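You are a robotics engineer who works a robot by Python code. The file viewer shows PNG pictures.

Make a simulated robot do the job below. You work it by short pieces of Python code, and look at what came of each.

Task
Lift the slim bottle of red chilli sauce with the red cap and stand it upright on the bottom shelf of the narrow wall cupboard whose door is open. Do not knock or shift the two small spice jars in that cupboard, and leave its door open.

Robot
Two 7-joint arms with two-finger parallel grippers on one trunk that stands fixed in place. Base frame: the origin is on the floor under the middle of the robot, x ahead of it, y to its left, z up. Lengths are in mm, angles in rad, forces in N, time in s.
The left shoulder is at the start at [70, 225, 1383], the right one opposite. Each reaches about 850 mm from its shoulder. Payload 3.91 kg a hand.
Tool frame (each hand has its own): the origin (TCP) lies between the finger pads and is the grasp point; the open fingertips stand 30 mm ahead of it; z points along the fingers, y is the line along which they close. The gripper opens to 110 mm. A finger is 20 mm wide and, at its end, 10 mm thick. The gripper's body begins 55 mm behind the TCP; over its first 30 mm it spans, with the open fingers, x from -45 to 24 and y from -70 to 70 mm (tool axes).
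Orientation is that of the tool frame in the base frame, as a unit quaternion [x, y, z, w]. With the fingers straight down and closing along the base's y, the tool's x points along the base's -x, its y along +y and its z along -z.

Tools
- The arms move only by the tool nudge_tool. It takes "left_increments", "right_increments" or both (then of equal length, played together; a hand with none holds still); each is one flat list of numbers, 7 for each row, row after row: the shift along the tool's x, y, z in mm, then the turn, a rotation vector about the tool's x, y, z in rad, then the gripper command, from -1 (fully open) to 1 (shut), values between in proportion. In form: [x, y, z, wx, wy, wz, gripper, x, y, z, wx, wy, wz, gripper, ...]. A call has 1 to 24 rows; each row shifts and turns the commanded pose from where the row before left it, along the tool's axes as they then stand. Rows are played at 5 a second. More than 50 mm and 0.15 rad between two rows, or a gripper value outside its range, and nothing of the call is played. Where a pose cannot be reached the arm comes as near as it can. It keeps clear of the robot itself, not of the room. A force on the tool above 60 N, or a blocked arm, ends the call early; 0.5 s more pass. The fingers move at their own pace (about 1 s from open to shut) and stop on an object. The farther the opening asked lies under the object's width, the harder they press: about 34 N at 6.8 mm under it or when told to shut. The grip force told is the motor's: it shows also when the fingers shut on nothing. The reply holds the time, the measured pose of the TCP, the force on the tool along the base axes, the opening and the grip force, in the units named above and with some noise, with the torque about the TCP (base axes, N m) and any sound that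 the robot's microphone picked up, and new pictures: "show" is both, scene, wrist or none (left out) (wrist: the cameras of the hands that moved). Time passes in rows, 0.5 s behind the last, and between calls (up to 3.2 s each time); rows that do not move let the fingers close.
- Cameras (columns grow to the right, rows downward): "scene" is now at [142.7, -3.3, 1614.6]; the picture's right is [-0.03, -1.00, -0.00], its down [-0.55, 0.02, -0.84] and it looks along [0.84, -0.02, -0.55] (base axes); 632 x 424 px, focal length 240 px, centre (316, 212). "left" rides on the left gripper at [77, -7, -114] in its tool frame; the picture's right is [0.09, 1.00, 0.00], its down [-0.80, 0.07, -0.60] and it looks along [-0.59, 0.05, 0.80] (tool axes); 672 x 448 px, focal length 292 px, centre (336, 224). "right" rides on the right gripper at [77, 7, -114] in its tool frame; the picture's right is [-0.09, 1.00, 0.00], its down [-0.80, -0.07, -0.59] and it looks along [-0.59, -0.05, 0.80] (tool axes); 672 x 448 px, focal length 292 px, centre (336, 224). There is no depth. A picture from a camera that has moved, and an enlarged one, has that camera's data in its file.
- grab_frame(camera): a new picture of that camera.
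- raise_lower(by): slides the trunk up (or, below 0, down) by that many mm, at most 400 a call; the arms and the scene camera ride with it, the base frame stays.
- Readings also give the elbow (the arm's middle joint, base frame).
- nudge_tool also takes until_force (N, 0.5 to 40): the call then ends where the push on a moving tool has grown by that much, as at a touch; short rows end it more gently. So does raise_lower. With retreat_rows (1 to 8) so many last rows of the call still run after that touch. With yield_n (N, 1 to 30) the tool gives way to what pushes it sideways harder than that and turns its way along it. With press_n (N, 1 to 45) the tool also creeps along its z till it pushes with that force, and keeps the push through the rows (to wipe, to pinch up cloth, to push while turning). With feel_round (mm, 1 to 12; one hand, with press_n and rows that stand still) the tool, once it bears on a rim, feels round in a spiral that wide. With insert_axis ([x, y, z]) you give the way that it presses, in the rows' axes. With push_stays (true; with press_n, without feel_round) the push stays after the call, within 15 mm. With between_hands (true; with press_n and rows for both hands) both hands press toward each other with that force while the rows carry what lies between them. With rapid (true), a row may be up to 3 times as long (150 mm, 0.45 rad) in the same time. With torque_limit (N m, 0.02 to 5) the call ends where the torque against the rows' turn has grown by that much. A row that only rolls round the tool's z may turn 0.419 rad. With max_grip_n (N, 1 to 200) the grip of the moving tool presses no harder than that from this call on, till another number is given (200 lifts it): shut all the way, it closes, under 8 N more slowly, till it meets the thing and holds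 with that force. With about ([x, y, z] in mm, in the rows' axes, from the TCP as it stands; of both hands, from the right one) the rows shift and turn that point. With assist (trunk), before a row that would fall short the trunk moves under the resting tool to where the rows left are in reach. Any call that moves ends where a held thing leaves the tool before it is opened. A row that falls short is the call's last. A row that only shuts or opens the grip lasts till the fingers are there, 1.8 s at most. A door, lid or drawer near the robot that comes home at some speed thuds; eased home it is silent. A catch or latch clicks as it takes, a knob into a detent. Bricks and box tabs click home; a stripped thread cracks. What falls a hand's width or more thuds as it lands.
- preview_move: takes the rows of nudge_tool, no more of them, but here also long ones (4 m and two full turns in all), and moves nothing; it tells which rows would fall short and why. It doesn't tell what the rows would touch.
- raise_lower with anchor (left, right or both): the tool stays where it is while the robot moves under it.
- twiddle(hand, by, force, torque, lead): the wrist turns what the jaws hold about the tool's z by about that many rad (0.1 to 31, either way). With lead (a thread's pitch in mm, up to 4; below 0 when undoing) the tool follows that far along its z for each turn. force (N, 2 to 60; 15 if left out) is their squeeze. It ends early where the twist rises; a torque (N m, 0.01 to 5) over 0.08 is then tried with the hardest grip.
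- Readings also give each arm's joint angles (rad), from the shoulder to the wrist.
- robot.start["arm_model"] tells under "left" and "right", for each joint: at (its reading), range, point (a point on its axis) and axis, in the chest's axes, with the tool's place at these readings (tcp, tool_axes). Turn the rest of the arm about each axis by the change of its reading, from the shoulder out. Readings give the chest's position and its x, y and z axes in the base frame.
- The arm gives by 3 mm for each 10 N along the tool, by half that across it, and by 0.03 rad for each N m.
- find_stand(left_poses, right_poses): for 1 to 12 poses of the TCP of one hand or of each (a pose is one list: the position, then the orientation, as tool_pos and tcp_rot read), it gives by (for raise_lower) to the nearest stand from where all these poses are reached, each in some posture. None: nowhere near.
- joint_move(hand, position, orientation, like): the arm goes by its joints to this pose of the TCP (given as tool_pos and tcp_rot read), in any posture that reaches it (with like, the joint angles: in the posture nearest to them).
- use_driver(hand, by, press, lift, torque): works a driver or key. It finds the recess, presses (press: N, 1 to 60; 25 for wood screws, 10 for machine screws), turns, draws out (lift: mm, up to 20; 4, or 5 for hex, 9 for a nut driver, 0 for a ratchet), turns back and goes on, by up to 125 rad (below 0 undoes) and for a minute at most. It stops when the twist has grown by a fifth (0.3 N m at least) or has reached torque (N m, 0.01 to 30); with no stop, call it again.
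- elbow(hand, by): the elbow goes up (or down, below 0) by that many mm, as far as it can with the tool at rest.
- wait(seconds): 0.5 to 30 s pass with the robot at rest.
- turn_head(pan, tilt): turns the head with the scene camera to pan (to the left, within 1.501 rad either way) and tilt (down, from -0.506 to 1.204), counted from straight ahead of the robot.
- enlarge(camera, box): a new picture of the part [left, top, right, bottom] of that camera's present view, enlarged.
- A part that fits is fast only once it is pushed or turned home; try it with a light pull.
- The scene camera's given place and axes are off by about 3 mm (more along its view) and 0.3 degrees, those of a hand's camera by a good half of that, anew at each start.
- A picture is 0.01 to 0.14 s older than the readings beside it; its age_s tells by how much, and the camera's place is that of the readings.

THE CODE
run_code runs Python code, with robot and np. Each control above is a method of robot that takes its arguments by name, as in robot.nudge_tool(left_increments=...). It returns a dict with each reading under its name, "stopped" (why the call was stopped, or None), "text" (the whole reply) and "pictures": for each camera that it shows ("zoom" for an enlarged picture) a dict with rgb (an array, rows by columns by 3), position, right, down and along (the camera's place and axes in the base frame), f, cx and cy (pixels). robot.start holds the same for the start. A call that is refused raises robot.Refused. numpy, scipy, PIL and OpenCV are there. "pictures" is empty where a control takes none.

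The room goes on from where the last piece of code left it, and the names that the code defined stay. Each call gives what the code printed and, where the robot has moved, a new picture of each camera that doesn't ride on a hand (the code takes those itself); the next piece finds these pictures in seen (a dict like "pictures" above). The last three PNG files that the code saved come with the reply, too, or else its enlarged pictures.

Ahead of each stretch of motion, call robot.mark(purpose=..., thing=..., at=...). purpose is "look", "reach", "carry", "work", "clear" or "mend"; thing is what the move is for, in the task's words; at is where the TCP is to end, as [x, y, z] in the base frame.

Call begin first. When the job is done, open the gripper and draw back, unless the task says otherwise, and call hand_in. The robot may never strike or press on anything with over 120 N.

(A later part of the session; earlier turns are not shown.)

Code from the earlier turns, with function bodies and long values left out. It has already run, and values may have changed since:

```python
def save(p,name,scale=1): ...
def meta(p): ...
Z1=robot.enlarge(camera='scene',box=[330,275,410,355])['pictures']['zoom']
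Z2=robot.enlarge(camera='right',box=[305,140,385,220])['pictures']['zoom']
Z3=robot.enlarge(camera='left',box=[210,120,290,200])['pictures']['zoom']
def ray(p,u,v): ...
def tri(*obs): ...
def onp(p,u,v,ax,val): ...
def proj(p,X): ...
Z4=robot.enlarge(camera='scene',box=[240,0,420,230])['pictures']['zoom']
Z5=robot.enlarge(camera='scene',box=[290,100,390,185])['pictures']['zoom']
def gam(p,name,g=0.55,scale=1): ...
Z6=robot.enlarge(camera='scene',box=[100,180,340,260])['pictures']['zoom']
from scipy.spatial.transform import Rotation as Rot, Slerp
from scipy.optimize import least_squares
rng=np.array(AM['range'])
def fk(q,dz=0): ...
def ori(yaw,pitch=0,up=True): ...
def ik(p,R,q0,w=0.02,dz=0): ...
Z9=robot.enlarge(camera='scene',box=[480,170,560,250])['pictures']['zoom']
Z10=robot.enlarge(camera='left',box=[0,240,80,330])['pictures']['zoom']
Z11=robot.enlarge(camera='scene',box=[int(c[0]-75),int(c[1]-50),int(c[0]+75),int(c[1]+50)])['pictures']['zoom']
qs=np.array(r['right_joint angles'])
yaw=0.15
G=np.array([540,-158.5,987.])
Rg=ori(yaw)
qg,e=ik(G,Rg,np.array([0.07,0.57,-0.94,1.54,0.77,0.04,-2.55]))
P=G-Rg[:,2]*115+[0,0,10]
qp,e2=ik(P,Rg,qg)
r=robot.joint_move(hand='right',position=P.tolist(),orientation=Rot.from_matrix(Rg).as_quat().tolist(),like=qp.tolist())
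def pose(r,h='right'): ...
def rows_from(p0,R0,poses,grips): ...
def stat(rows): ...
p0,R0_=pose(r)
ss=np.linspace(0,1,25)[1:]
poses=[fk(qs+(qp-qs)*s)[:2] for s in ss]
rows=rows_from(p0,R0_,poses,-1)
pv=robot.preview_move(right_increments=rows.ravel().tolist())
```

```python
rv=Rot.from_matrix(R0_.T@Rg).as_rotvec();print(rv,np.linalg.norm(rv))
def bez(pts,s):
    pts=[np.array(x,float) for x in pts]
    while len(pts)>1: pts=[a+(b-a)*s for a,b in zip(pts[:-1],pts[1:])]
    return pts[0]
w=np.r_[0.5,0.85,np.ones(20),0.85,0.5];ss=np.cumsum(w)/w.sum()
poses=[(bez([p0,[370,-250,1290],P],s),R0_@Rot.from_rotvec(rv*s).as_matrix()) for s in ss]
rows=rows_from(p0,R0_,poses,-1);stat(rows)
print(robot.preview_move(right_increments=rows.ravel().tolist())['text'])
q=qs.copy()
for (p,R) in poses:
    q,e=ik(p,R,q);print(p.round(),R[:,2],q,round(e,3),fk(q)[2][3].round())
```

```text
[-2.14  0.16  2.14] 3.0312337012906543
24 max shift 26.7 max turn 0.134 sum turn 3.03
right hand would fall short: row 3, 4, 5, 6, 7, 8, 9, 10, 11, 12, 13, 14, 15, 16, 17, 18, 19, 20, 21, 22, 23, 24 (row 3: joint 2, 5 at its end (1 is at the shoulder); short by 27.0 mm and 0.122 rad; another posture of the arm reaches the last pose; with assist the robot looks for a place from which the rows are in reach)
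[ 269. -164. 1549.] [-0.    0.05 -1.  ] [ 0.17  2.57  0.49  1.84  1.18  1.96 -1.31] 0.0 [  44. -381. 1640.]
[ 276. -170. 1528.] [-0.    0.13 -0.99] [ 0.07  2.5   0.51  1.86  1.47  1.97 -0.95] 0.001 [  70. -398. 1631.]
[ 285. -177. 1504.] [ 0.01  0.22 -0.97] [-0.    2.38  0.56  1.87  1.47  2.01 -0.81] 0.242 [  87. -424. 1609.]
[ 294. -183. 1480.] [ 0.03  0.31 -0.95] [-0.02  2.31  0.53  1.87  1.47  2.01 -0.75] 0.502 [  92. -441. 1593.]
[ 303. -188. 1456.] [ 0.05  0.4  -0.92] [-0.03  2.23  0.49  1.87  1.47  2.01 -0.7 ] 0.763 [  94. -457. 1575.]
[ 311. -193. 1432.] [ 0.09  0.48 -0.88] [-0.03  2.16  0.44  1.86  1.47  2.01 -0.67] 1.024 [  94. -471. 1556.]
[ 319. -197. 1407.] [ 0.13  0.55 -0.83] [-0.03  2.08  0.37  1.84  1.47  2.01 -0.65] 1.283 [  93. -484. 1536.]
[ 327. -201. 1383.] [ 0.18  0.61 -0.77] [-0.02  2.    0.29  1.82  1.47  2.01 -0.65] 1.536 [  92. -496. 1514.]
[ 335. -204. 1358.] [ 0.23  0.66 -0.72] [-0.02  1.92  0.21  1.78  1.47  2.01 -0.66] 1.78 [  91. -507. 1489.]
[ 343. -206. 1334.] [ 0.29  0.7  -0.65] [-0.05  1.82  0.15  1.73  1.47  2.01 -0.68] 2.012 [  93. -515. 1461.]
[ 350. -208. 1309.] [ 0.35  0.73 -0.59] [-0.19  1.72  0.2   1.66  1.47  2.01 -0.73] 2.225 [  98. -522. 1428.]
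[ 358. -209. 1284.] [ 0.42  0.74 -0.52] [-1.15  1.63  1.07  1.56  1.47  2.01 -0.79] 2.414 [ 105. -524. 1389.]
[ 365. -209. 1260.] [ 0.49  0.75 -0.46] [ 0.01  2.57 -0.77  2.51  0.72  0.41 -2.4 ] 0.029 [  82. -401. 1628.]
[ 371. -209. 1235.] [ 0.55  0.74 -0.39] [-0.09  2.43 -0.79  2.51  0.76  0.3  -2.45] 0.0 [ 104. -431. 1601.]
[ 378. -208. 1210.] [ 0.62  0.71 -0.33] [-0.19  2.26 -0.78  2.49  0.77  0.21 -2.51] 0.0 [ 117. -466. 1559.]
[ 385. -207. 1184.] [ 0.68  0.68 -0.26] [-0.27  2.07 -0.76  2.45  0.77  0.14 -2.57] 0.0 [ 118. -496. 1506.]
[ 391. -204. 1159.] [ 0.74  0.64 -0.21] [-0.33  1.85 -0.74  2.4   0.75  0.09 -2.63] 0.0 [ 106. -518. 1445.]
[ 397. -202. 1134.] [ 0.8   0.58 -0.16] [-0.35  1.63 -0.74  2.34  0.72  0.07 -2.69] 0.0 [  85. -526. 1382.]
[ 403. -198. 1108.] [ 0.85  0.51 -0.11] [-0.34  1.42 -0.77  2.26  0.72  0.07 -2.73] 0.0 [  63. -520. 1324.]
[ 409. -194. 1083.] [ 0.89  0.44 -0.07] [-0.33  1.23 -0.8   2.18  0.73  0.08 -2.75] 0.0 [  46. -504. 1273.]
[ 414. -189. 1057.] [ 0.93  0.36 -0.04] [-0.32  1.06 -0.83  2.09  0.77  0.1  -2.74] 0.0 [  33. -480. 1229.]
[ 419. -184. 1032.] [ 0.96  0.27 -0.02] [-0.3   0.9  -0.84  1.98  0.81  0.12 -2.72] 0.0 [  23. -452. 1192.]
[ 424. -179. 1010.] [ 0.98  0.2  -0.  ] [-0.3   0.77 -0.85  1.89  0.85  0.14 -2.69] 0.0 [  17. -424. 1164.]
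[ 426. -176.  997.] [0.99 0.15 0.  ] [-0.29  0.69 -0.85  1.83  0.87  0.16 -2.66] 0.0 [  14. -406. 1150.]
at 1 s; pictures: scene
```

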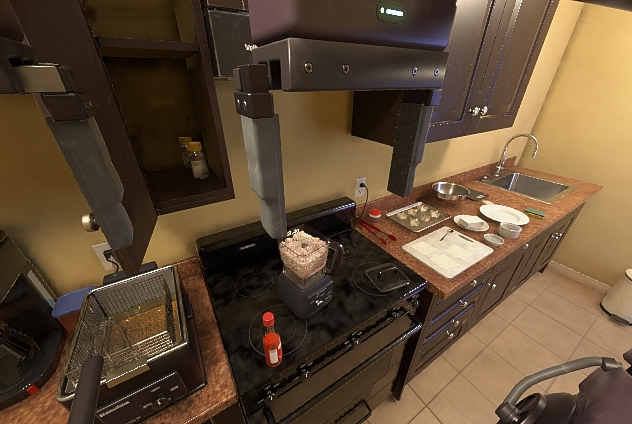

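```python
N=24
w=np.r_[0.6,np.ones(22),0.6];ss=np.cumsum(w)/w.sum()
def qpath(c):
    c=c.reshape(3,7)
    return [qs+(qp-qs)*s+c[0]*np.sin(np.pi*s)+c[1]*np.sin(2*np.pi*s)+c[2]*np.sin(3*np.pi*s) for s in ss]
def cost(c):
    Q=[qs]+qpath(c);F=[fk(q) for q in Q];res=[]
    for i in range(N):
        k=1/np.sqrt(w[i])
        res+=list(k*0.8*(F[i+1][0]-F[i][0])/50)+list(k*1.5*Rot.from_matrix(F[i][1].T@F[i+1][1]).as_rotvec()/0.15)+list(k*1.0*(Q[i+1]-Q[i])/0.15)
        m=min(0.2,0.04*(i+1))
        res+=list(30*np.maximum(0,Q[i+1]-(rng[:,1]-m)))+list(30*np.maximum(0,(rng[:,0]+m)-Q[i+1]))
        res.append(max(0,F[i+1][0][0]-440)/20)
    return np.array(res)
sol=least_squares(cost,np.zeros(21))
Q=qpath(sol.x)
off=p0-fk(qs)[0]
poses=[(fk(q)[0]+off*(1-s),Rot.from_matrix(fk(q)[1]).as_matrix()) for q,s in zip(Q,ss)]
rows=rows_from(p0,R0_,poses,-1);stat(rows)
for q,(p,R) in zip(Q,poses): print(p.round(),R[:,2],q,fk(q)[2][3].round())
print(robot.preview_move(right_increments=rows.ravel().tolist())['text'])
```

```text
24 max shift 37.3 max turn 0.159 sum turn 3.17
[ 274. -167. 1558.] [-0.04  0.08 -1.  ] [ 0.16  2.53  0.52  1.81  1.01  1.97 -1.46] [  46. -390. 1635.]
[ 292. -181. 1553.] [-0.09  0.22 -0.97] [ 0.15  2.49  0.42  1.79  0.99  1.9  -1.51] [  51. -402. 1627.]
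[ 311. -195. 1545.] [-0.13  0.35 -0.93] [ 0.14  2.45  0.32  1.78  0.96  1.84 -1.56] [  56. -413. 1619.]
[ 331. -209. 1534.] [-0.16  0.47 -0.87] [ 0.13  2.41  0.22  1.77  0.94  1.77 -1.61] [  61. -424. 1610.]
[ 351. -223. 1520.] [-0.16  0.58 -0.8 ] [ 0.11  2.37  0.12  1.76  0.92  1.7  -1.66] [  66. -434. 1601.]
[ 369. -237. 1501.] [-0.16  0.68 -0.72] [ 0.09  2.33  0.03  1.76  0.9   1.62 -1.71] [  71. -443. 1592.]
[ 387. -250. 1479.] [-0.13  0.76 -0.63] [ 0.06  2.29 -0.07  1.77  0.88  1.54 -1.76] [  77. -452. 1582.]
[ 403. -263. 1453.] [-0.1   0.83 -0.55] [ 0.04  2.25 -0.15  1.77  0.87  1.47 -1.82] [  82. -461. 1571.]
[ 416. -275. 1423.] [-0.05  0.89 -0.46] [ 0.01  2.2  -0.24  1.78  0.85  1.38 -1.88] [  88. -470. 1558.]
[ 427. -285. 1391.] [ 0.01  0.93 -0.37] [-0.02  2.15 -0.32  1.8   0.84  1.3  -1.93] [  92. -480. 1544.]
[ 435. -294. 1356.] [ 0.09  0.95 -0.29] [-0.05  2.09 -0.4   1.82  0.82  1.22 -1.99] [  95. -489. 1527.]
[ 440. -301. 1320.] [ 0.17  0.96 -0.21] [-0.08  2.03 -0.47  1.83  0.81  1.13 -2.05] [  97. -499. 1507.]
[ 443. -305. 1283.] [ 0.26  0.96 -0.13] [-0.1   1.95 -0.54  1.85  0.8   1.04 -2.11] [  97. -508. 1483.]
[ 443. -306. 1246.] [ 0.36  0.93 -0.07] [-0.13  1.86 -0.61  1.86  0.79  0.95 -2.16] [  95. -516. 1457.]
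[ 442. -305. 1210.] [ 0.45  0.89 -0.01] [-0.15  1.77 -0.67  1.87  0.78  0.86 -2.22] [  92. -522. 1428.]
[ 440. -299. 1175.] [0.55 0.84 0.04] [-0.16  1.66 -0.72  1.88  0.78  0.78 -2.27] [  87. -526. 1396.]
[ 438. -291. 1143.] [0.64 0.77 0.07] [-0.17  1.55 -0.77  1.88  0.79  0.69 -2.32] [  80. -525. 1363.]
[ 435. -279. 1114.] [0.72 0.69 0.1 ] [-0.18  1.44 -0.82  1.88  0.8   0.6  -2.36] [  73. -521. 1328.]
[ 434. -265. 1087.] [0.79 0.6  0.11] [-0.19  1.32 -0.86  1.88  0.82  0.51 -2.41] [  66. -512. 1293.]
[ 433. -249. 1063.] [0.86 0.5  0.12] [-0.19  1.2  -0.89  1.87  0.84  0.42 -2.46] [  59. -499. 1260.]
[ 432. -232. 1042.] [0.91 0.4  0.1 ] [-0.19  1.07 -0.92  1.86  0.88  0.33 -2.5 ] [  52. -481. 1227.]
[ 431. -212. 1023.] [0.95 0.3  0.08] [-0.19  0.95 -0.95  1.84  0.91  0.25 -2.54] [  45. -460. 1197.]
[ 428. -190. 1006.] [0.98 0.2  0.03] [-0.19  0.82 -0.98  1.82  0.95  0.16 -2.59] [  40. -434. 1170.]
[ 426. -176.  997.] [0.99 0.15 0.  ] [-0.19  0.75 -1.    1.81  0.98  0.11 -2.61] [  37. -418. 1155.]
every row is in reach
at 1 s; pictures: scene
```

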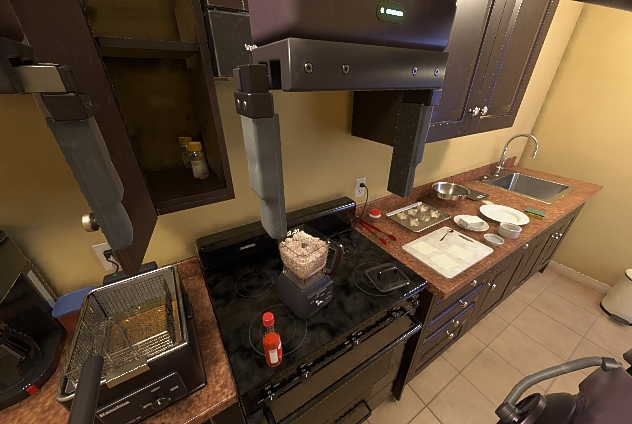

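```python
c=sol.x.reshape(3,7)
qf=lambda s: qs+(qp-qs)*s+c[0]*np.sin(np.pi*s)+c[1]*np.sin(2*np.pi*s)+c[2]*np.sin(3*np.pi*s)
sf=np.linspace(0,1,241);FF=[fk(qf(s)) for s in sf]
cum=np.r_[0,np.cumsum([Rot.from_matrix(a[1].T@b[1]).magnitude() for a,b in zip(FF[:-1],FF[1:])])]
s2=np.interp(ss*cum[-1],cum,sf)
poses=[(fk(qf(s))[0]+off*(1-s),Rot.from_matrix(fk(qf(s))[1]).as_matrix()) for s in s2]
poses[-1]=(P,Rg)
rows=rows_from(p0,R0_,poses,-1);stat(rows)
pv=robot.preview_move(right_increments=rows.ravel().tolist())['text'];print(pv)
if pv.startswith('every row'):
    robot.mark(purpose='reach',thing='slim bottle of red chilli sauce',at=G.tolist())
    r=robot.nudge_tool(right_increments=rows.ravel().tolist(),show='wrist')
    print(r['text'])
    R1=r['pictures']['right'];print(meta(R1));save(R1,'r1.png',2)
```

```text
24 max shift 37.9 max turn 0.137 sum turn 3.17
every row is in reach
clock: 7.2
left_tool_pos: [303.8, 48.1, 1561.3]
left_tcp_rot: [0.001, 1.0, 0.001, 0.0]
left_contact_force: [0.2, 0.7, -0.6]
left_torque: [0.01, 0.03, 0.03]
left_grip_width: 109.8
left_finger_force: 0.1
left_joint angles: [2.896, 0.361, -2.185, 1.555, 1.197, 2.011, -1.035]
left_elbow: [147.4, 315.2, 1659.1]
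right_tool_pos: [424.6, -175.1, 998.2]
right_tcp_rot: [0.705, 0.056, 0.705, -0.055]
right_contact_force: [0.3, -0.4, -0.2]
right_torque: [-0.03, -0.01, 0.0]
right_grip_width: 110.0
right_finger_force: 0.0
right_joint angles: [-0.454, 0.579, -0.613, 1.874, 0.661, 0.232, -2.779]
right_elbow: [-27.3, -382.8, 1143.1]
right joints allow a turn about the tool's z of: [4.363, -0.349]
trunk travel left (down, up): [-878.0, 62.0]
chest position: [1.7, -0.5, 1382.6]
chest axes: [[1.0, 0.0, -0.002], [0.0, 1.0, 0.0005], [0.002, -0.0005, 1.0]]
head pan, tilt: [-0.548, 0.501]
{'position': array([ 311.1, -198.8, 1075.7]), 'right': array([ 0.15, -0.98, -0.09]), 'down': array([-0.6 , -0.02, -0.8 ]), 'along': array([ 0.79,  0.18, -0.59]), 'f': 291.5, 'cx': 336.0, 'cy': 224.0, 'age_s': 0.046}
at 7 s; pictures: scene, r1.png
```

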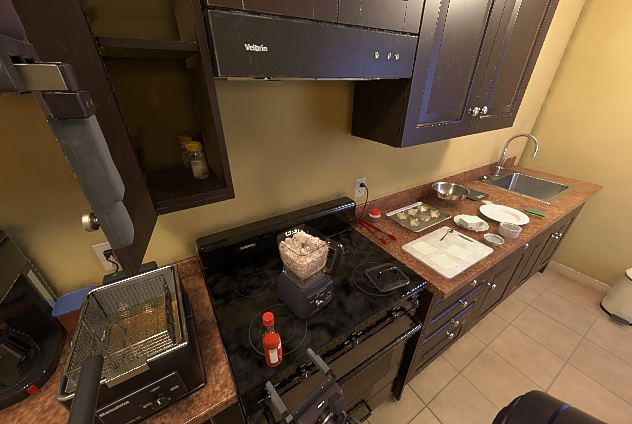

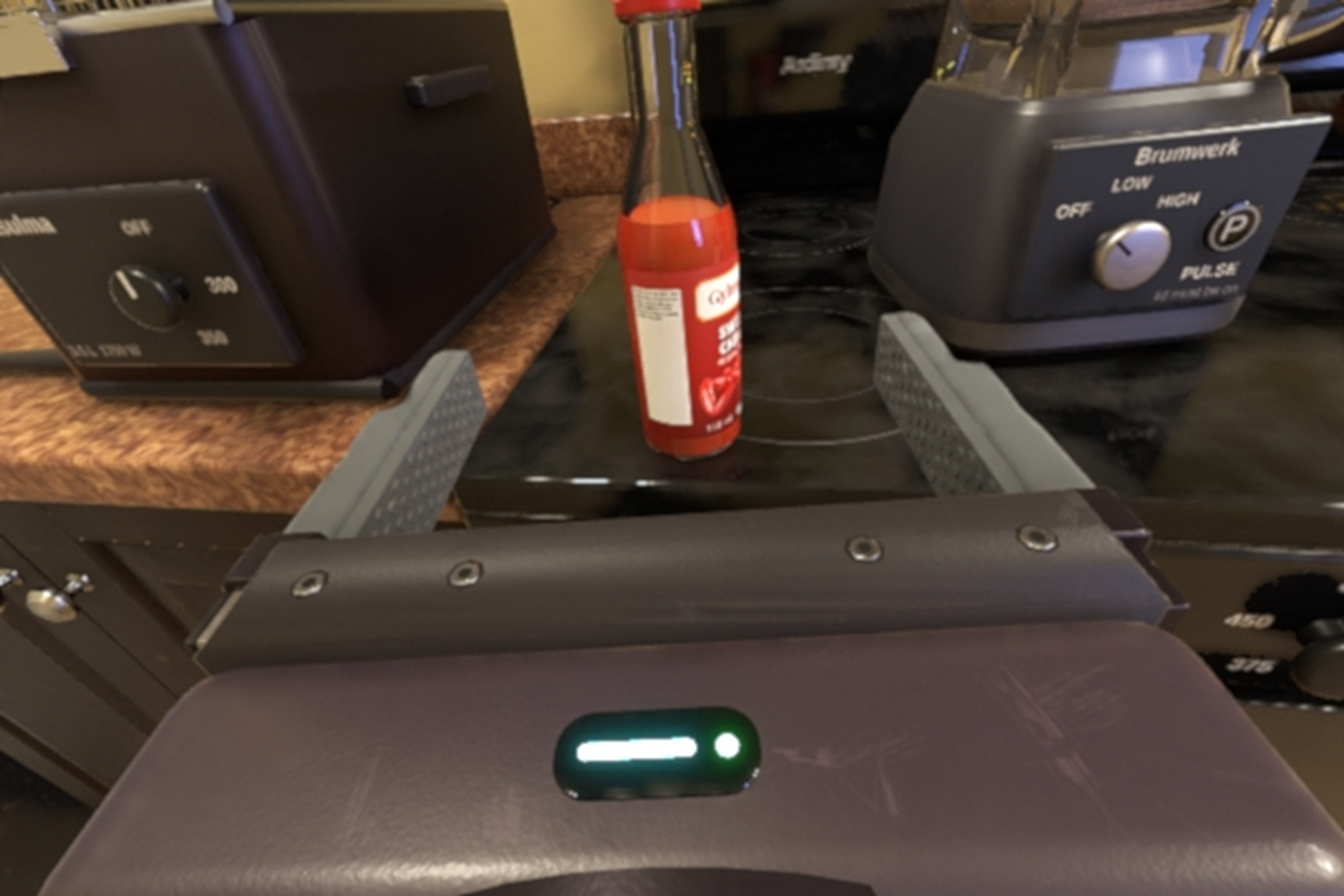

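```python
Z12=robot.enlarge(camera='right',box=[290,110,400,240])['pictures']['zoom'];save(Z12,'z12.png',2)
print('c1',tri((Z1,267,328),(Z2,361,115),(Z3,367,118),(R1,650/2,418/2)))
print('c2',tri((Z1,304,334),(Z2,320,111),(Z3,324,104),(R1,692/2,425/2)))
print('c3',tri((Z1,279,263),(Z2,366,172),(Z3,335,168),(R1,632/2,286/2)))
print('c4',tri((Z1,318,271),(Z2,324,166),(Z3,291,153),(R1,681/2,288/2)))
for uv in ((622/2,260/2),(739/2,260/2),(641/2,420/2),(742/2,420/2),(624/2,40/2),(695/2,40/2)):
    o,d=ray(R1,*uv); n=np.array([-d[1],d[0]]);n/=np.linalg.norm(n); print('r',round(n@(np.array([539.7,-158.5])-o[:2]),1))
print('base front',onp(R1,692/2,460/2,0,519))
print('backsplash', [onp(R1,590/2,195/2,2,z) for z in (912,916,920)],[onp(Z6,1110/2,497/2,2,z) for z in (912,916,920)])
print('top', [onp(R1,590/2,117/2,0,x) for x in (1000,1030,1060)],[onp(Z6,1110/2,410/2,0,x) for x in (1000,1030,1060)])
```

```text
c1 (array([ 520. , -143.4,  933.8]), [1.0, 0.9, 0.2, 0.3])
c2 (array([ 515.8, -162.9,  933.5]), [1.2, 1.0, 0.9, 0.1])
c3 (array([ 520.1, -143.6,  994.6]), [1.1, 0.7, 0.7, 0.2])
c4 (array([ 515.1, -162.6,  995. ]), [0.9, 0.6, 0.8, 0.5])
r -22.3
r 24.1
r -23.8
r 24.1
r -11.8
r 11.3
base front [ 519.  -161.   911.9]
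backsplash [array([1026.7,   27.9,  912. ]), array([1009.3,   22.4,  916. ]), array([991.8,  16.8, 920. ])] [array([1028. ,   -2.7,  912. ]), array([1023. ,   -2.7,  916. ]), array([1018. ,   -2.7,  920. ])]
top [array([1000. ,    5.5,  996.4]), array([1030. ,   14.4,  992.9]), array([1060. ,   23.3,  989.4])] [array([1000. ,   -3.8, 1025.3]), array([1030. ,   -3.9, 1004.7]), array([1060. ,   -3.9,  984. ])]
at 7 s; pictures: z12.png
```

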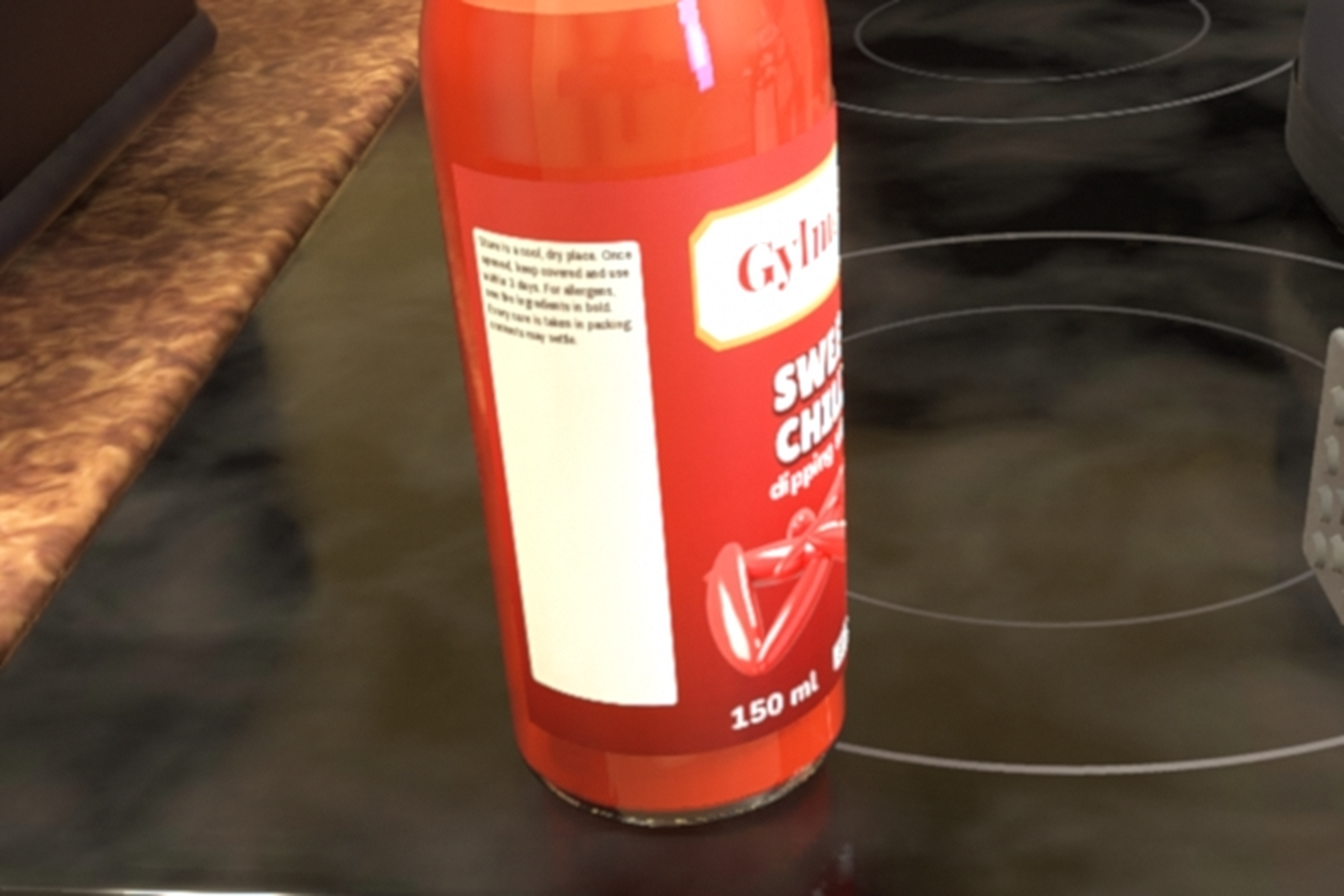

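```python
G=np.array([538.5,-158.7,985.])
p0,R0_=P,Rg   # commanded pose
pm,Rm=pose(r);print(pm-P)
w=np.array([0.6,1,1,1,0.8,0.5,0.2]);ss=np.cumsum(w)/w.sum()
poses=[(pm+(G-pm)*s,Rg) for s in ss]+[(G,Rg)]
g=[-1,-0.9,-0.8,-0.7,-0.6,-0.5,-0.4,1]
rows=rows_from(pm,Rm,poses,g);stat(rows)
robot.mark(purpose='reach',thing='slim bottle of red chilli sauce',at=G.tolist())
r=robot.nudge_tool(right_increments=rows.ravel().tolist(),show='wrist')
print(r['text'])
R2=r['pictures']['right'];save(R2,'r2.png',2);rg=r
```

```text
[-1.69  0.59  1.2 ]
8 max shift 22.7 max turn 0.007 sum turn 0.01
clock: 10.0
left_tool_pos: [304.0, 48.1, 1561.3]
left_tcp_rot: [0.001, 1.0, 0.001, 0.0]
left_contact_force: [-0.1, 0.0, 0.9]
left_torque: [-0.01, 0.0, -0.03]
left_grip_width: 109.8
left_finger_force: 0.0
left_joint angles: [2.897, 0.361, -2.183, 1.557, 1.197, 2.011, -1.035]
left_elbow: [150.8, 316.4, 1657.1]
right_tool_pos: [539.8, -159.7, 985.0]
right_tcp_rot: [0.705, 0.051, 0.705, -0.052]
right_contact_force: [-0.5, 0.1, 0.3]
right_torque: [-0.01, 0.03, 0.01]
right_grip_width: 45.1
right_finger_force: 34.2
right_joint angles: [-0.119, 0.421, -0.616, 1.592, 0.531, 0.152, -2.745]
right_elbow: [51.8, -334.5, 1105.6]
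right joints allow a turn about the tool's z of: [3.142, -0.524]
trunk travel left (down, up): [-878.0, 62.0]
chest position: [2.6, 0.4, 1382.6]
chest axes: [[1.0, 0.0, -0.0025], [0.0, 1.0, 0.0005], [0.0025, -0.0005, 1.0]]
head pan, tilt: [-0.548, 0.501]
at 10 s; pictures: scene, r2.png
```

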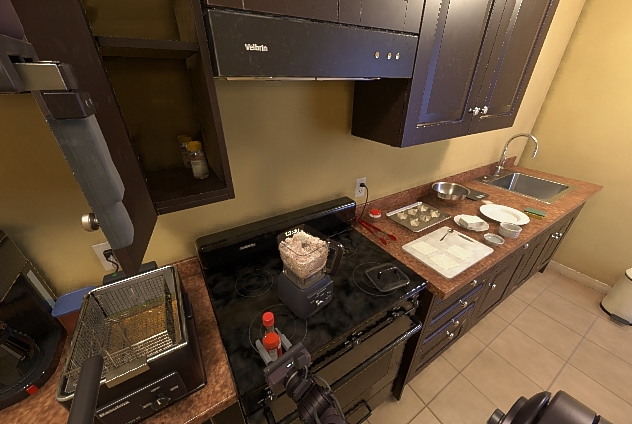

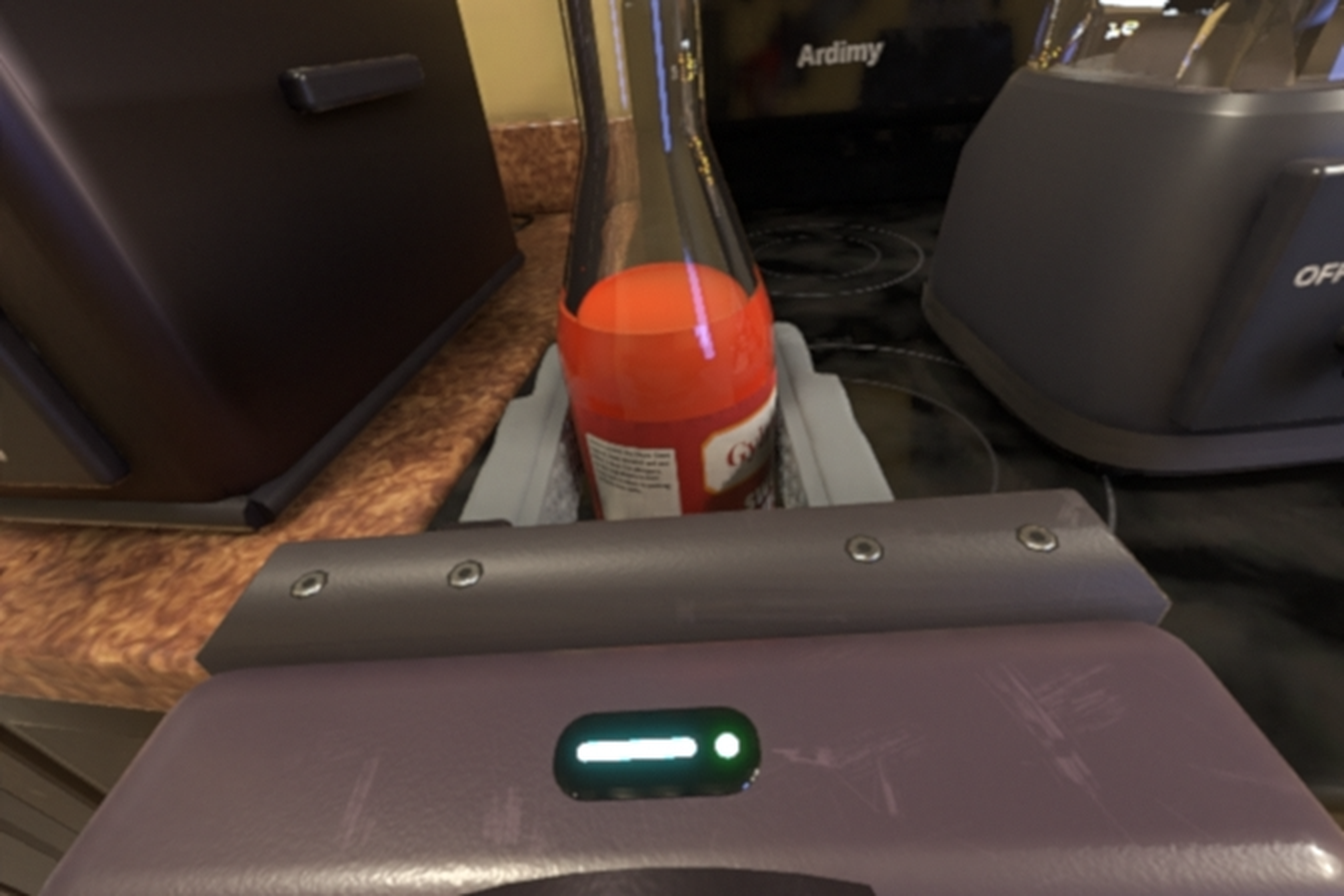

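```python
pm,Rm=pose(r)
T=np.array([835,-72,1463.]);ST=T-Rg[:,2]*170
w=np.r_[0.3,0.6,0.85,np.ones(11),0.85,0.6,0.35];ss=np.cumsum(w)/w.sum()
ctrl=[pm,[540,-158,1170],[570,-112,1450],ST]
def along_curve(ctrl,ss):
    t=np.linspace(0,1,300);B=np.array([bez(ctrl,x) for x in t]);L=np.r_[0,np.cumsum(np.linalg.norm(np.diff(B,axis=0),axis=1))]
    return [bez(ctrl,x) for x in np.interp(ss*L[-1],L,t)]
poses=[(p,Rm) for p in along_curve(ctrl,ss)]
rows=rows_from(pm,Rm,poses,1);stat(rows)
full=rows_from(pm,Rm,poses+[(T,Rm),(T-[0,0,35],Rm)],1)
pv=robot.preview_move(right_increments=full.ravel().tolist())['text'];print(pv)
q=np.array(r['right_joint angles'])
for (p,R) in poses+[(T,Rm)]:
    q,e=ik(p,R,q);print(p.round(),q,round(e,3),fk(q)[2][3].round())
if pv.startswith('every row'):
    robot.mark(purpose='carry',thing='slim bottle of red chilli sauce',at=[835,-72,1434])
    r=robot.nudge_tool(right_increments=rows.ravel().tolist(),show='wrist')
    print(r['text'])
    R3=r['pictures']['right'];print(meta(R3));gam(R3,'r3.png',0.65,2)
```

```text
17 max shift 35.8 max turn 0.0 sum turn 0.0
every row is in reach
[ 540. -160.  996.] [-0.11  0.43 -0.61  1.61  0.52  0.13 -2.75] 0.0 [  54. -340. 1107.]
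[ 540. -159. 1017.] [-0.12  0.45 -0.6   1.69  0.52  0.07 -2.76] 0.0 [  52. -347. 1110.]
[ 541. -158. 1048.] [-0.13  0.48 -0.59  1.79  0.51 -0.01 -2.78] 0.0 [  51. -355. 1114.]
[ 543. -156. 1083.] [-0.13  0.51 -0.57  1.89  0.5  -0.1  -2.8 ] 0.0 [  52. -362. 1117.]
[ 545. -153. 1119.] [-0.11  0.53 -0.56  1.98  0.49 -0.2  -2.82] 0.0 [  57. -367. 1119.]
[ 548. -150. 1154.] [-0.09  0.53 -0.54  2.06  0.47 -0.29 -2.84] 0.0 [  64. -369. 1120.]
[ 552. -146. 1190.] [-0.04  0.53 -0.52  2.13  0.45 -0.4  -2.86] 0.0 [  76. -368. 1120.]
[ 556. -142. 1225.] [ 0.02  0.51 -0.51  2.18  0.43 -0.5  -2.87] 0.0 [  91. -365. 1119.]
[ 562. -137. 1260.] [ 0.09  0.49 -0.5   2.21  0.4  -0.61 -2.88] 0.0 [ 111. -359. 1118.]
[ 568. -132. 1295.] [ 0.18  0.46 -0.48  2.23  0.37 -0.72 -2.88] 0.0 [ 136. -350. 1119.]
[ 577. -127. 1330.] [ 0.28  0.42 -0.47  2.22  0.32 -0.82 -2.87] 0.0 [ 163. -339. 1122.]
[ 587. -122. 1363.] [ 0.38  0.37 -0.45  2.2   0.26 -0.91 -2.86] 0.0 [ 193. -325. 1128.]
[ 600. -116. 1396.] [ 0.49  0.3  -0.43  2.15  0.2  -0.99 -2.85] 0.0 [ 222. -307. 1138.]
[ 617. -109. 1427.] [ 0.6   0.23 -0.4   2.08  0.14 -1.04 -2.85] 0.0 [ 251. -287. 1153.]
[ 637. -103. 1449.] [ 0.69  0.18 -0.39  1.99  0.1  -1.05 -2.85] 0.0 [ 273. -272. 1168.]
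[ 655.  -99. 1460.] [ 0.75  0.15 -0.38  1.91  0.08 -1.04 -2.85] 0.0 [ 286. -263. 1179.]
[ 667.  -97. 1463.] [ 0.78  0.13 -0.37  1.86  0.07 -1.02 -2.85] 0.0 [ 292. -258. 1185.]
[ 835.  -72. 1463.] [ 1.17 -0.03 -0.37  1.02  0.03 -0.61 -2.83] 0.0 [ 353. -210. 1286.]
clock: 11.7
left_tool_pos: [304.2, 48.4, 1561.2]
left_tcp_rot: [0.001, 1.0, 0.001, 0.0]
left_contact_force: [-0.5, 0.0, -0.6]
left_torque: [0.02, -0.02, -0.01]
left_grip_width: 109.8
left_finger_force: 0.1
left_joint angles: [2.899, 0.361, -2.187, 1.559, 1.203, 2.007, -1.03]
left_elbow: [151.1, 314.8, 1659.9]
right_tool_pos: [547.5, -144.5, 1178.5]
right_tcp_rot: [0.706, 0.05, 0.704, -0.052]
right_contact_force: [0.5, 0.8, 0.3]
right_torque: [-0.01, -0.04, 0.01]
right_grip_width: 20.0
right_finger_force: 0.0
right_joint angles: [-0.07, 0.527, -0.538, 2.128, 0.476, -0.368, -2.869]
right_elbow: [68.2, -366.3, 1118.9]
right joints allow a turn about the tool's z of: [2.967, -0.349]
trunk travel left (down, up): [-878.0, 62.0]
chest position: [3.7, -0.5, 1383.2]
chest axes: [[1.0, 0.0, -0.0027], [0.0, 1.0, 0.0003], [0.0027, -0.0003, 1.0]]
head pan, tilt: [-0.548, 0.501]
stopped in row 7 (right hand): the held thing left the tool; the commanded pose is now the measured one
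{'position': array([ 433.2, -166. , 1255.6]), 'right': array([ 0.14, -0.99, -0.09]), 'down': array([-0.6 , -0.01, -0.8 ]), 'along': array([ 0.79,  0.17, -0.59]), 'f': 291.5, 'cx': 336.0, 'cy': 224.0, 'age_s': 0.04}
at 12 s; pictures: scene, r3.png
```

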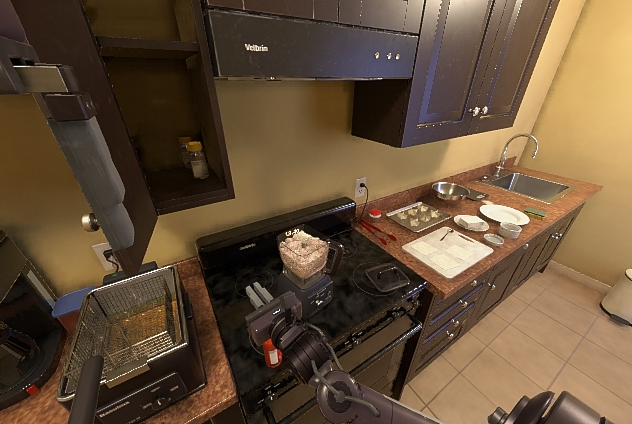

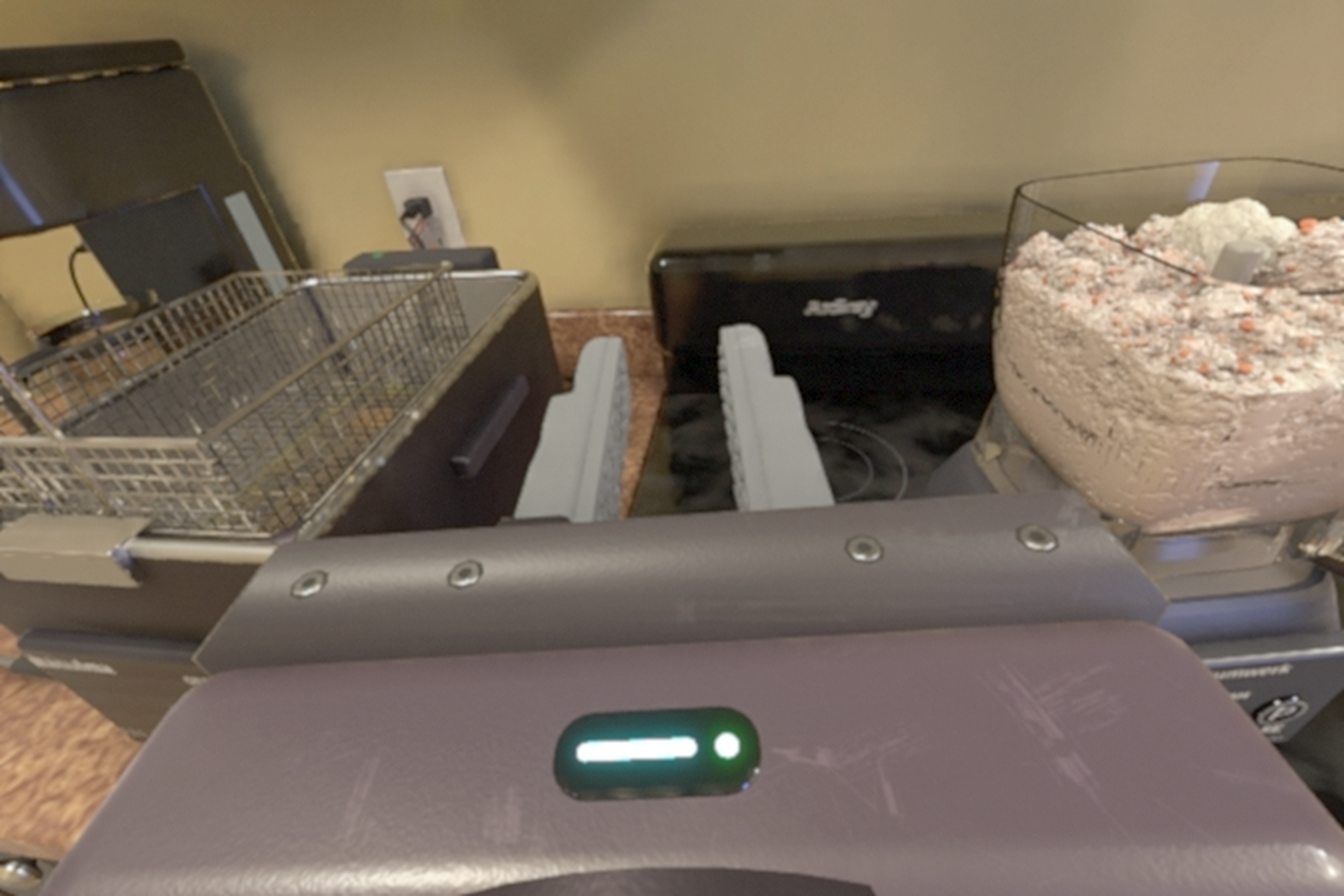

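```python
Z13=robot.enlarge(camera='scene',box=[225,275,335,385])['pictures']['zoom'];save(Z13,'z13.png',2)
Z14=robot.enlarge(camera='scene',box=[245,325,305,380])['pictures']['zoom'];save(Z14,'z14.png',2)
Z15=robot.enlarge(camera='right',box=[240,140,440,280])['pictures']['zoom'];save(Z15,'z15.png',1.5)
for n,X in (('c1',[520,-143.4,933.8]),('c2',[515.8,-162.9,933.5]),('c3',[520.1,-143.6,994.6]),('c4',[515.1,-162.6,995])): print(n,2*proj(Z14,X))
print({k:v for k,v in r.items() if k not in('pictures','text')})
```

```text
c1 [587.7  590.52]
c2 [697.49 553.97]
c3 [557.79 386.86]
c4 [671.72 353.41]
{'stopped': 'stopped in row 7 (right hand): the held thing left the tool; the commanded pose is now the measured one', 'clock': 11.7, 'left_tool_pos': [304.2, 48.4, 1561.2], 'left_tcp_rot': [0.001, 1.0, 0.001, 0.0], 'left_contact_force': [-0.5, 0.0, -0.6], 'left_torque': [0.02, -0.02, -0.01], 'left_grip_width': 109.8, 'left_finger_force': 0.1, 'left_joint angles': [2.899, 0.361, -2.187, 1.559, 1.203, 2.007, -1.03], 'left_elbow': [151.1, 314.8, 1659.9], 'right_tool_pos': [547.5, -144.5, 1178.5], 'right_tcp_rot': [0.706, 0.05, 0.704, -0.052], 'right_contact_force': [0.5, 0.8, 0.3], 'right_torque': [-0.01, -0.04, 0.01], 'right_grip_width': 20.0, 'right_finger_force': 0.0, 'right_joint angles': [-0.07, 0.527, -0.538, 2.128, 0.476, -0.368, -2.869], 'right_elbow': [68.2, -366.3, 1118.9], "right joints allow a turn about the tool's z of": [2.967, -0.349], 'trunk travel left (down, up)': [-878.0, 62.0], 'chest position': [3.7, -0.5, 1383.2], 'chest axes': [[1.0, 0.0, -0.0027], [0.0, 1.0, 0.0003], [0.0027, -0.0003, 1.0]], 'head pan, tilt': [-0.548, 0.501], 'stopped in row 7 (right hand)': 'the held thing left the tool; the commanded pose is now the measured one'}
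at 12 s; pictures: z13.png, z14.png, z15.png
```

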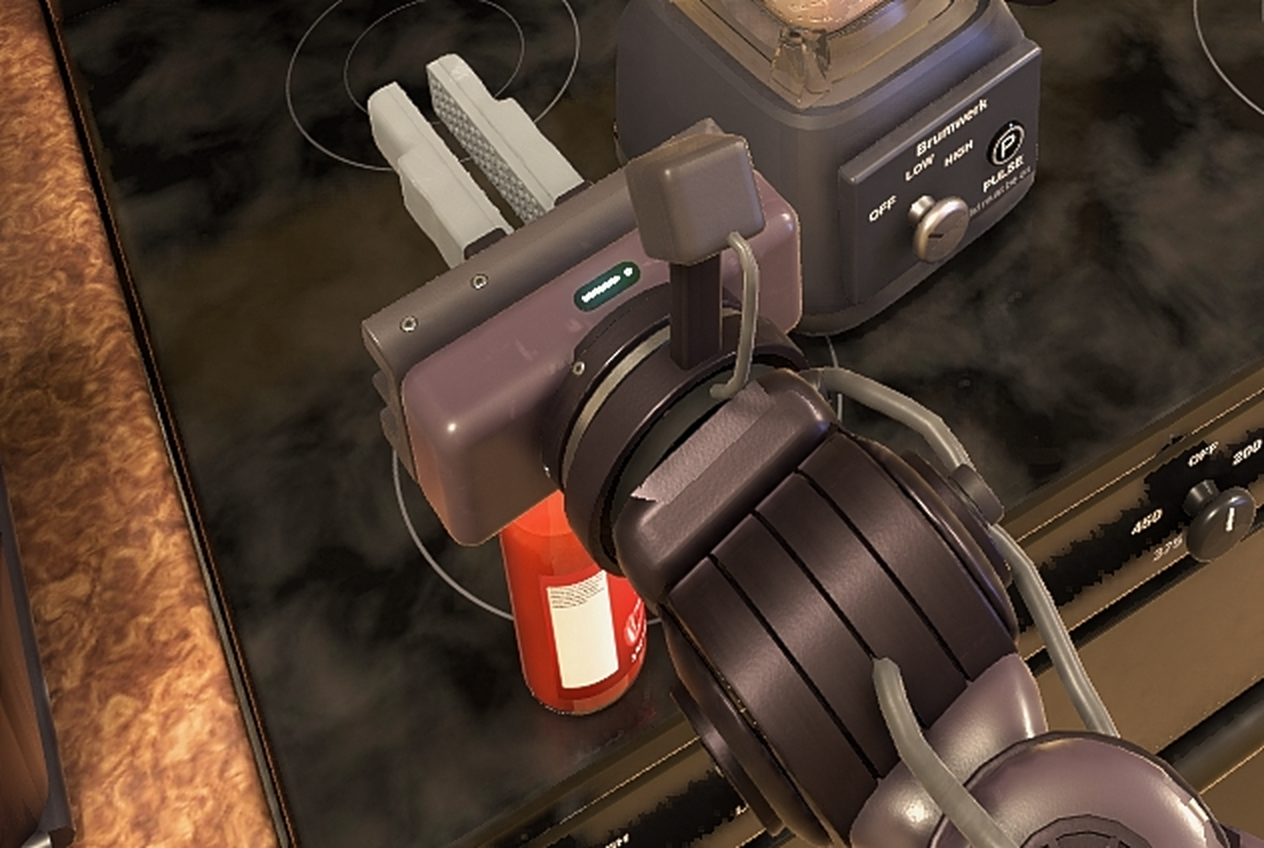

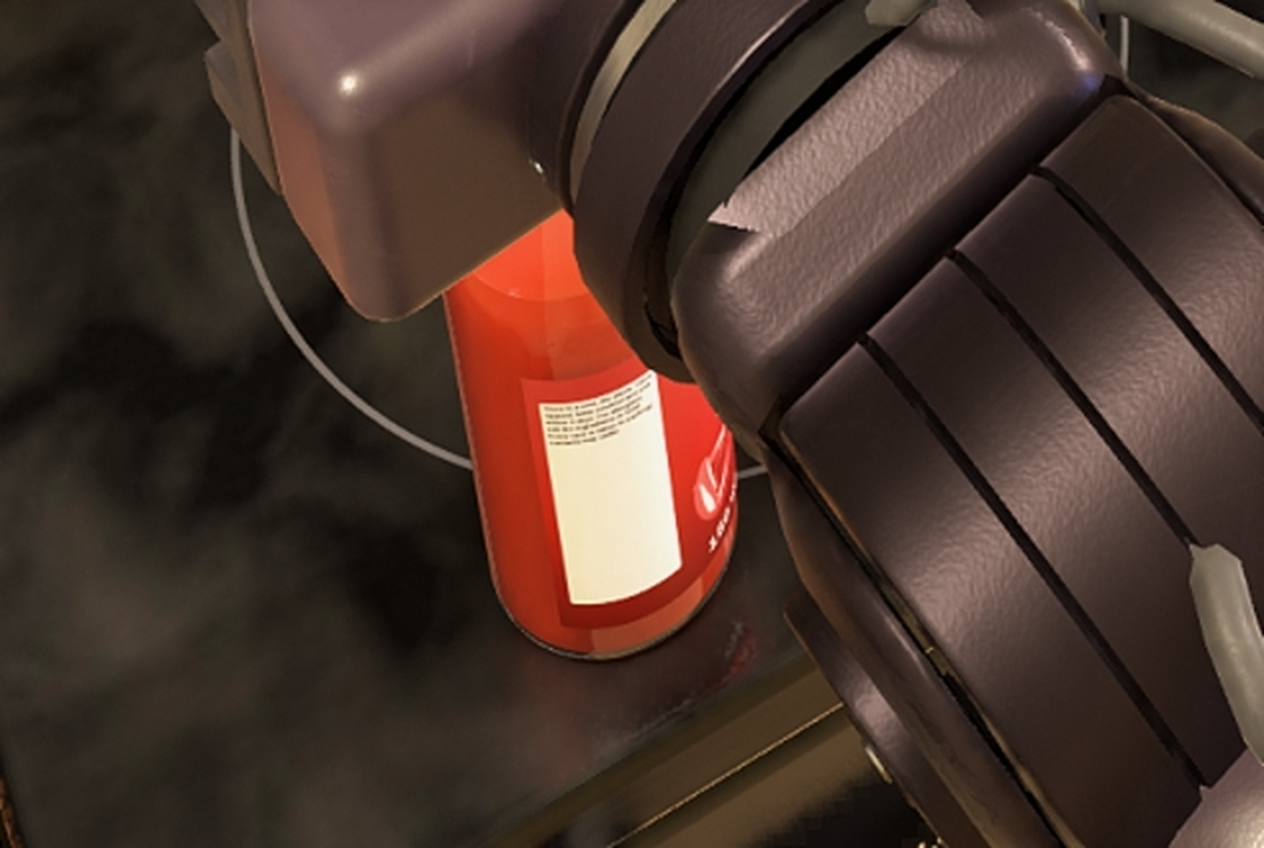

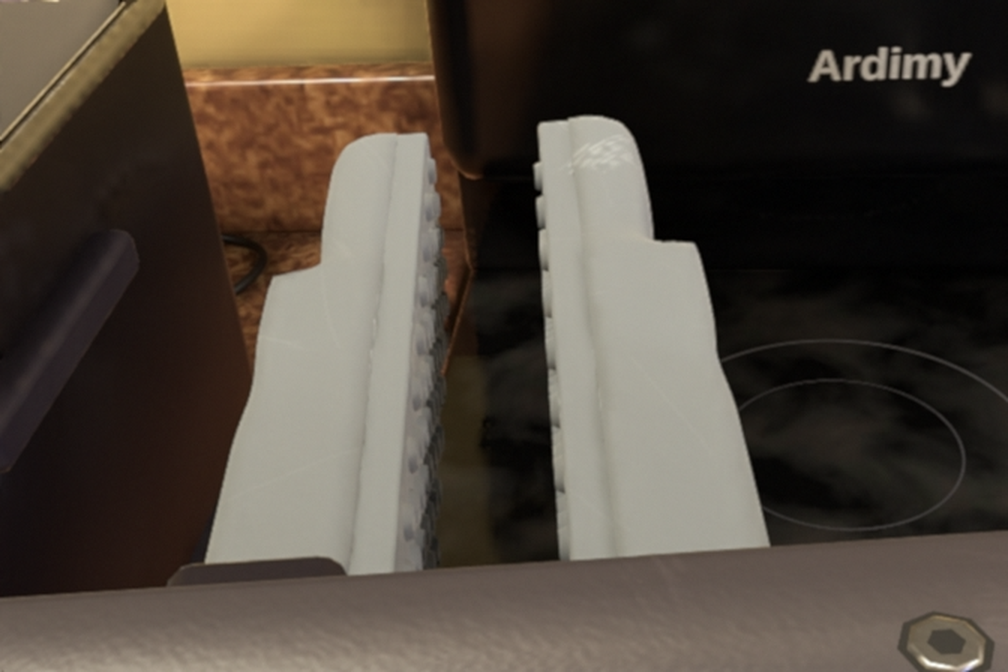

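```python
Z16=robot.enlarge(camera='left',box=[210,120,290,200])['pictures']['zoom'];save(Z16,'z16.png',2)
C={'c1':[520,-143.4,933.8],'c2':[515.8,-162.9,933.5],'c3':[520.1,-143.6,994.6],'c4':[515.1,-162.6,995]}
for (n,X),uv in zip(C.items(),((572,603),(681,567),(541,403),(654,369))):
    print(n,onp(Z14,uv[0]/2,uv[1]/2,2,X[2])-X,2*proj(Z16,X))
```

```text
c1 [-0.6  3.2  0. ] [732.89 240.3 ]
c2 [-0.6  3.4  0. ] [647.   215.36]
c3 [-1.2  3.5  0. ] [670.86 341.63]
c4 [-1.   3.7  0. ] [579.87 313.32]
at 12 s; pictures: z16.png
```

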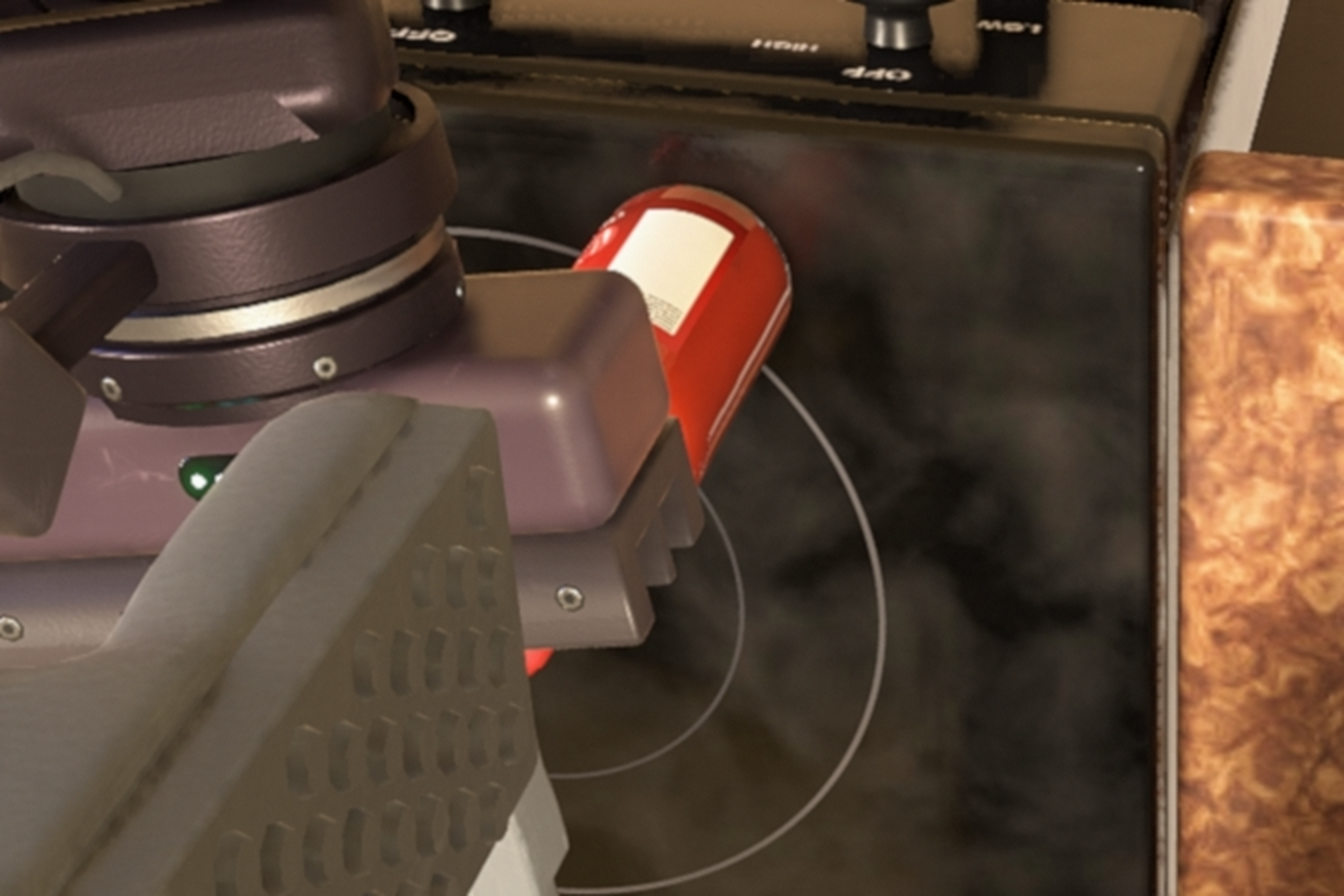

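```python
pm,Rm=pose(r)
G=np.array([538.5,-157.8,978.])
zs=[1174,1168,1160,1151,1140,1126,1105,1078,1050,1022,998,984,978]
poses=[]
for i,z in enumerate(zs):
    s=min(1,(i+1)/6);xy=pm[:2]+(G[:2]-pm[:2])*s
    poses.append((np.r_[xy,z],Rg))
poses+=[(G,Rg)]*4
g=[-0.6]*len(zs)+[1]*4
rows=rows_from(pm,Rm,poses,g);rows[np.abs(rows)<1e-9]=0;stat(rows)
robot.mark(purpose='mend',thing='slim bottle of red chilli sauce',at=G.tolist())
r=robot.nudge_tool(right_increments=rows.ravel().tolist(),show='wrist',max_grip_n=200)
def show(r): print('\n'.join(l for l in r['text'].split('\n') if not l.startswith(('left','chest','trunk','head'))))
show(r)
R4=r['pictures']['right'];save(R4,'r4.png',2);rg=r
```

```text
17 max shift 28.0 max turn 0.007 sum turn 0.01
clock: 16.6
right_tool_pos: [539.3, -158.8, 977.0]
right_tcp_rot: [0.705, 0.054, 0.705, -0.053]
right_contact_force: [0.8, -0.1, 0.6]
right_mean force: [-0.08, 0.12, 0.23]
right_torque: [0.0, 0.11, 0.01]
right_grip_width: 45.1
right_finger_force: 34.1
right_joint angles: [-0.103, 0.422, -0.637, 1.552, 0.539, 0.175, -2.728]
right_elbow: [60.1, -336.9, 1105.5]
right joints allow a turn about the tool's z of: [3.142, -0.524]
at 17 s; pictures: scene, r4.png
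```

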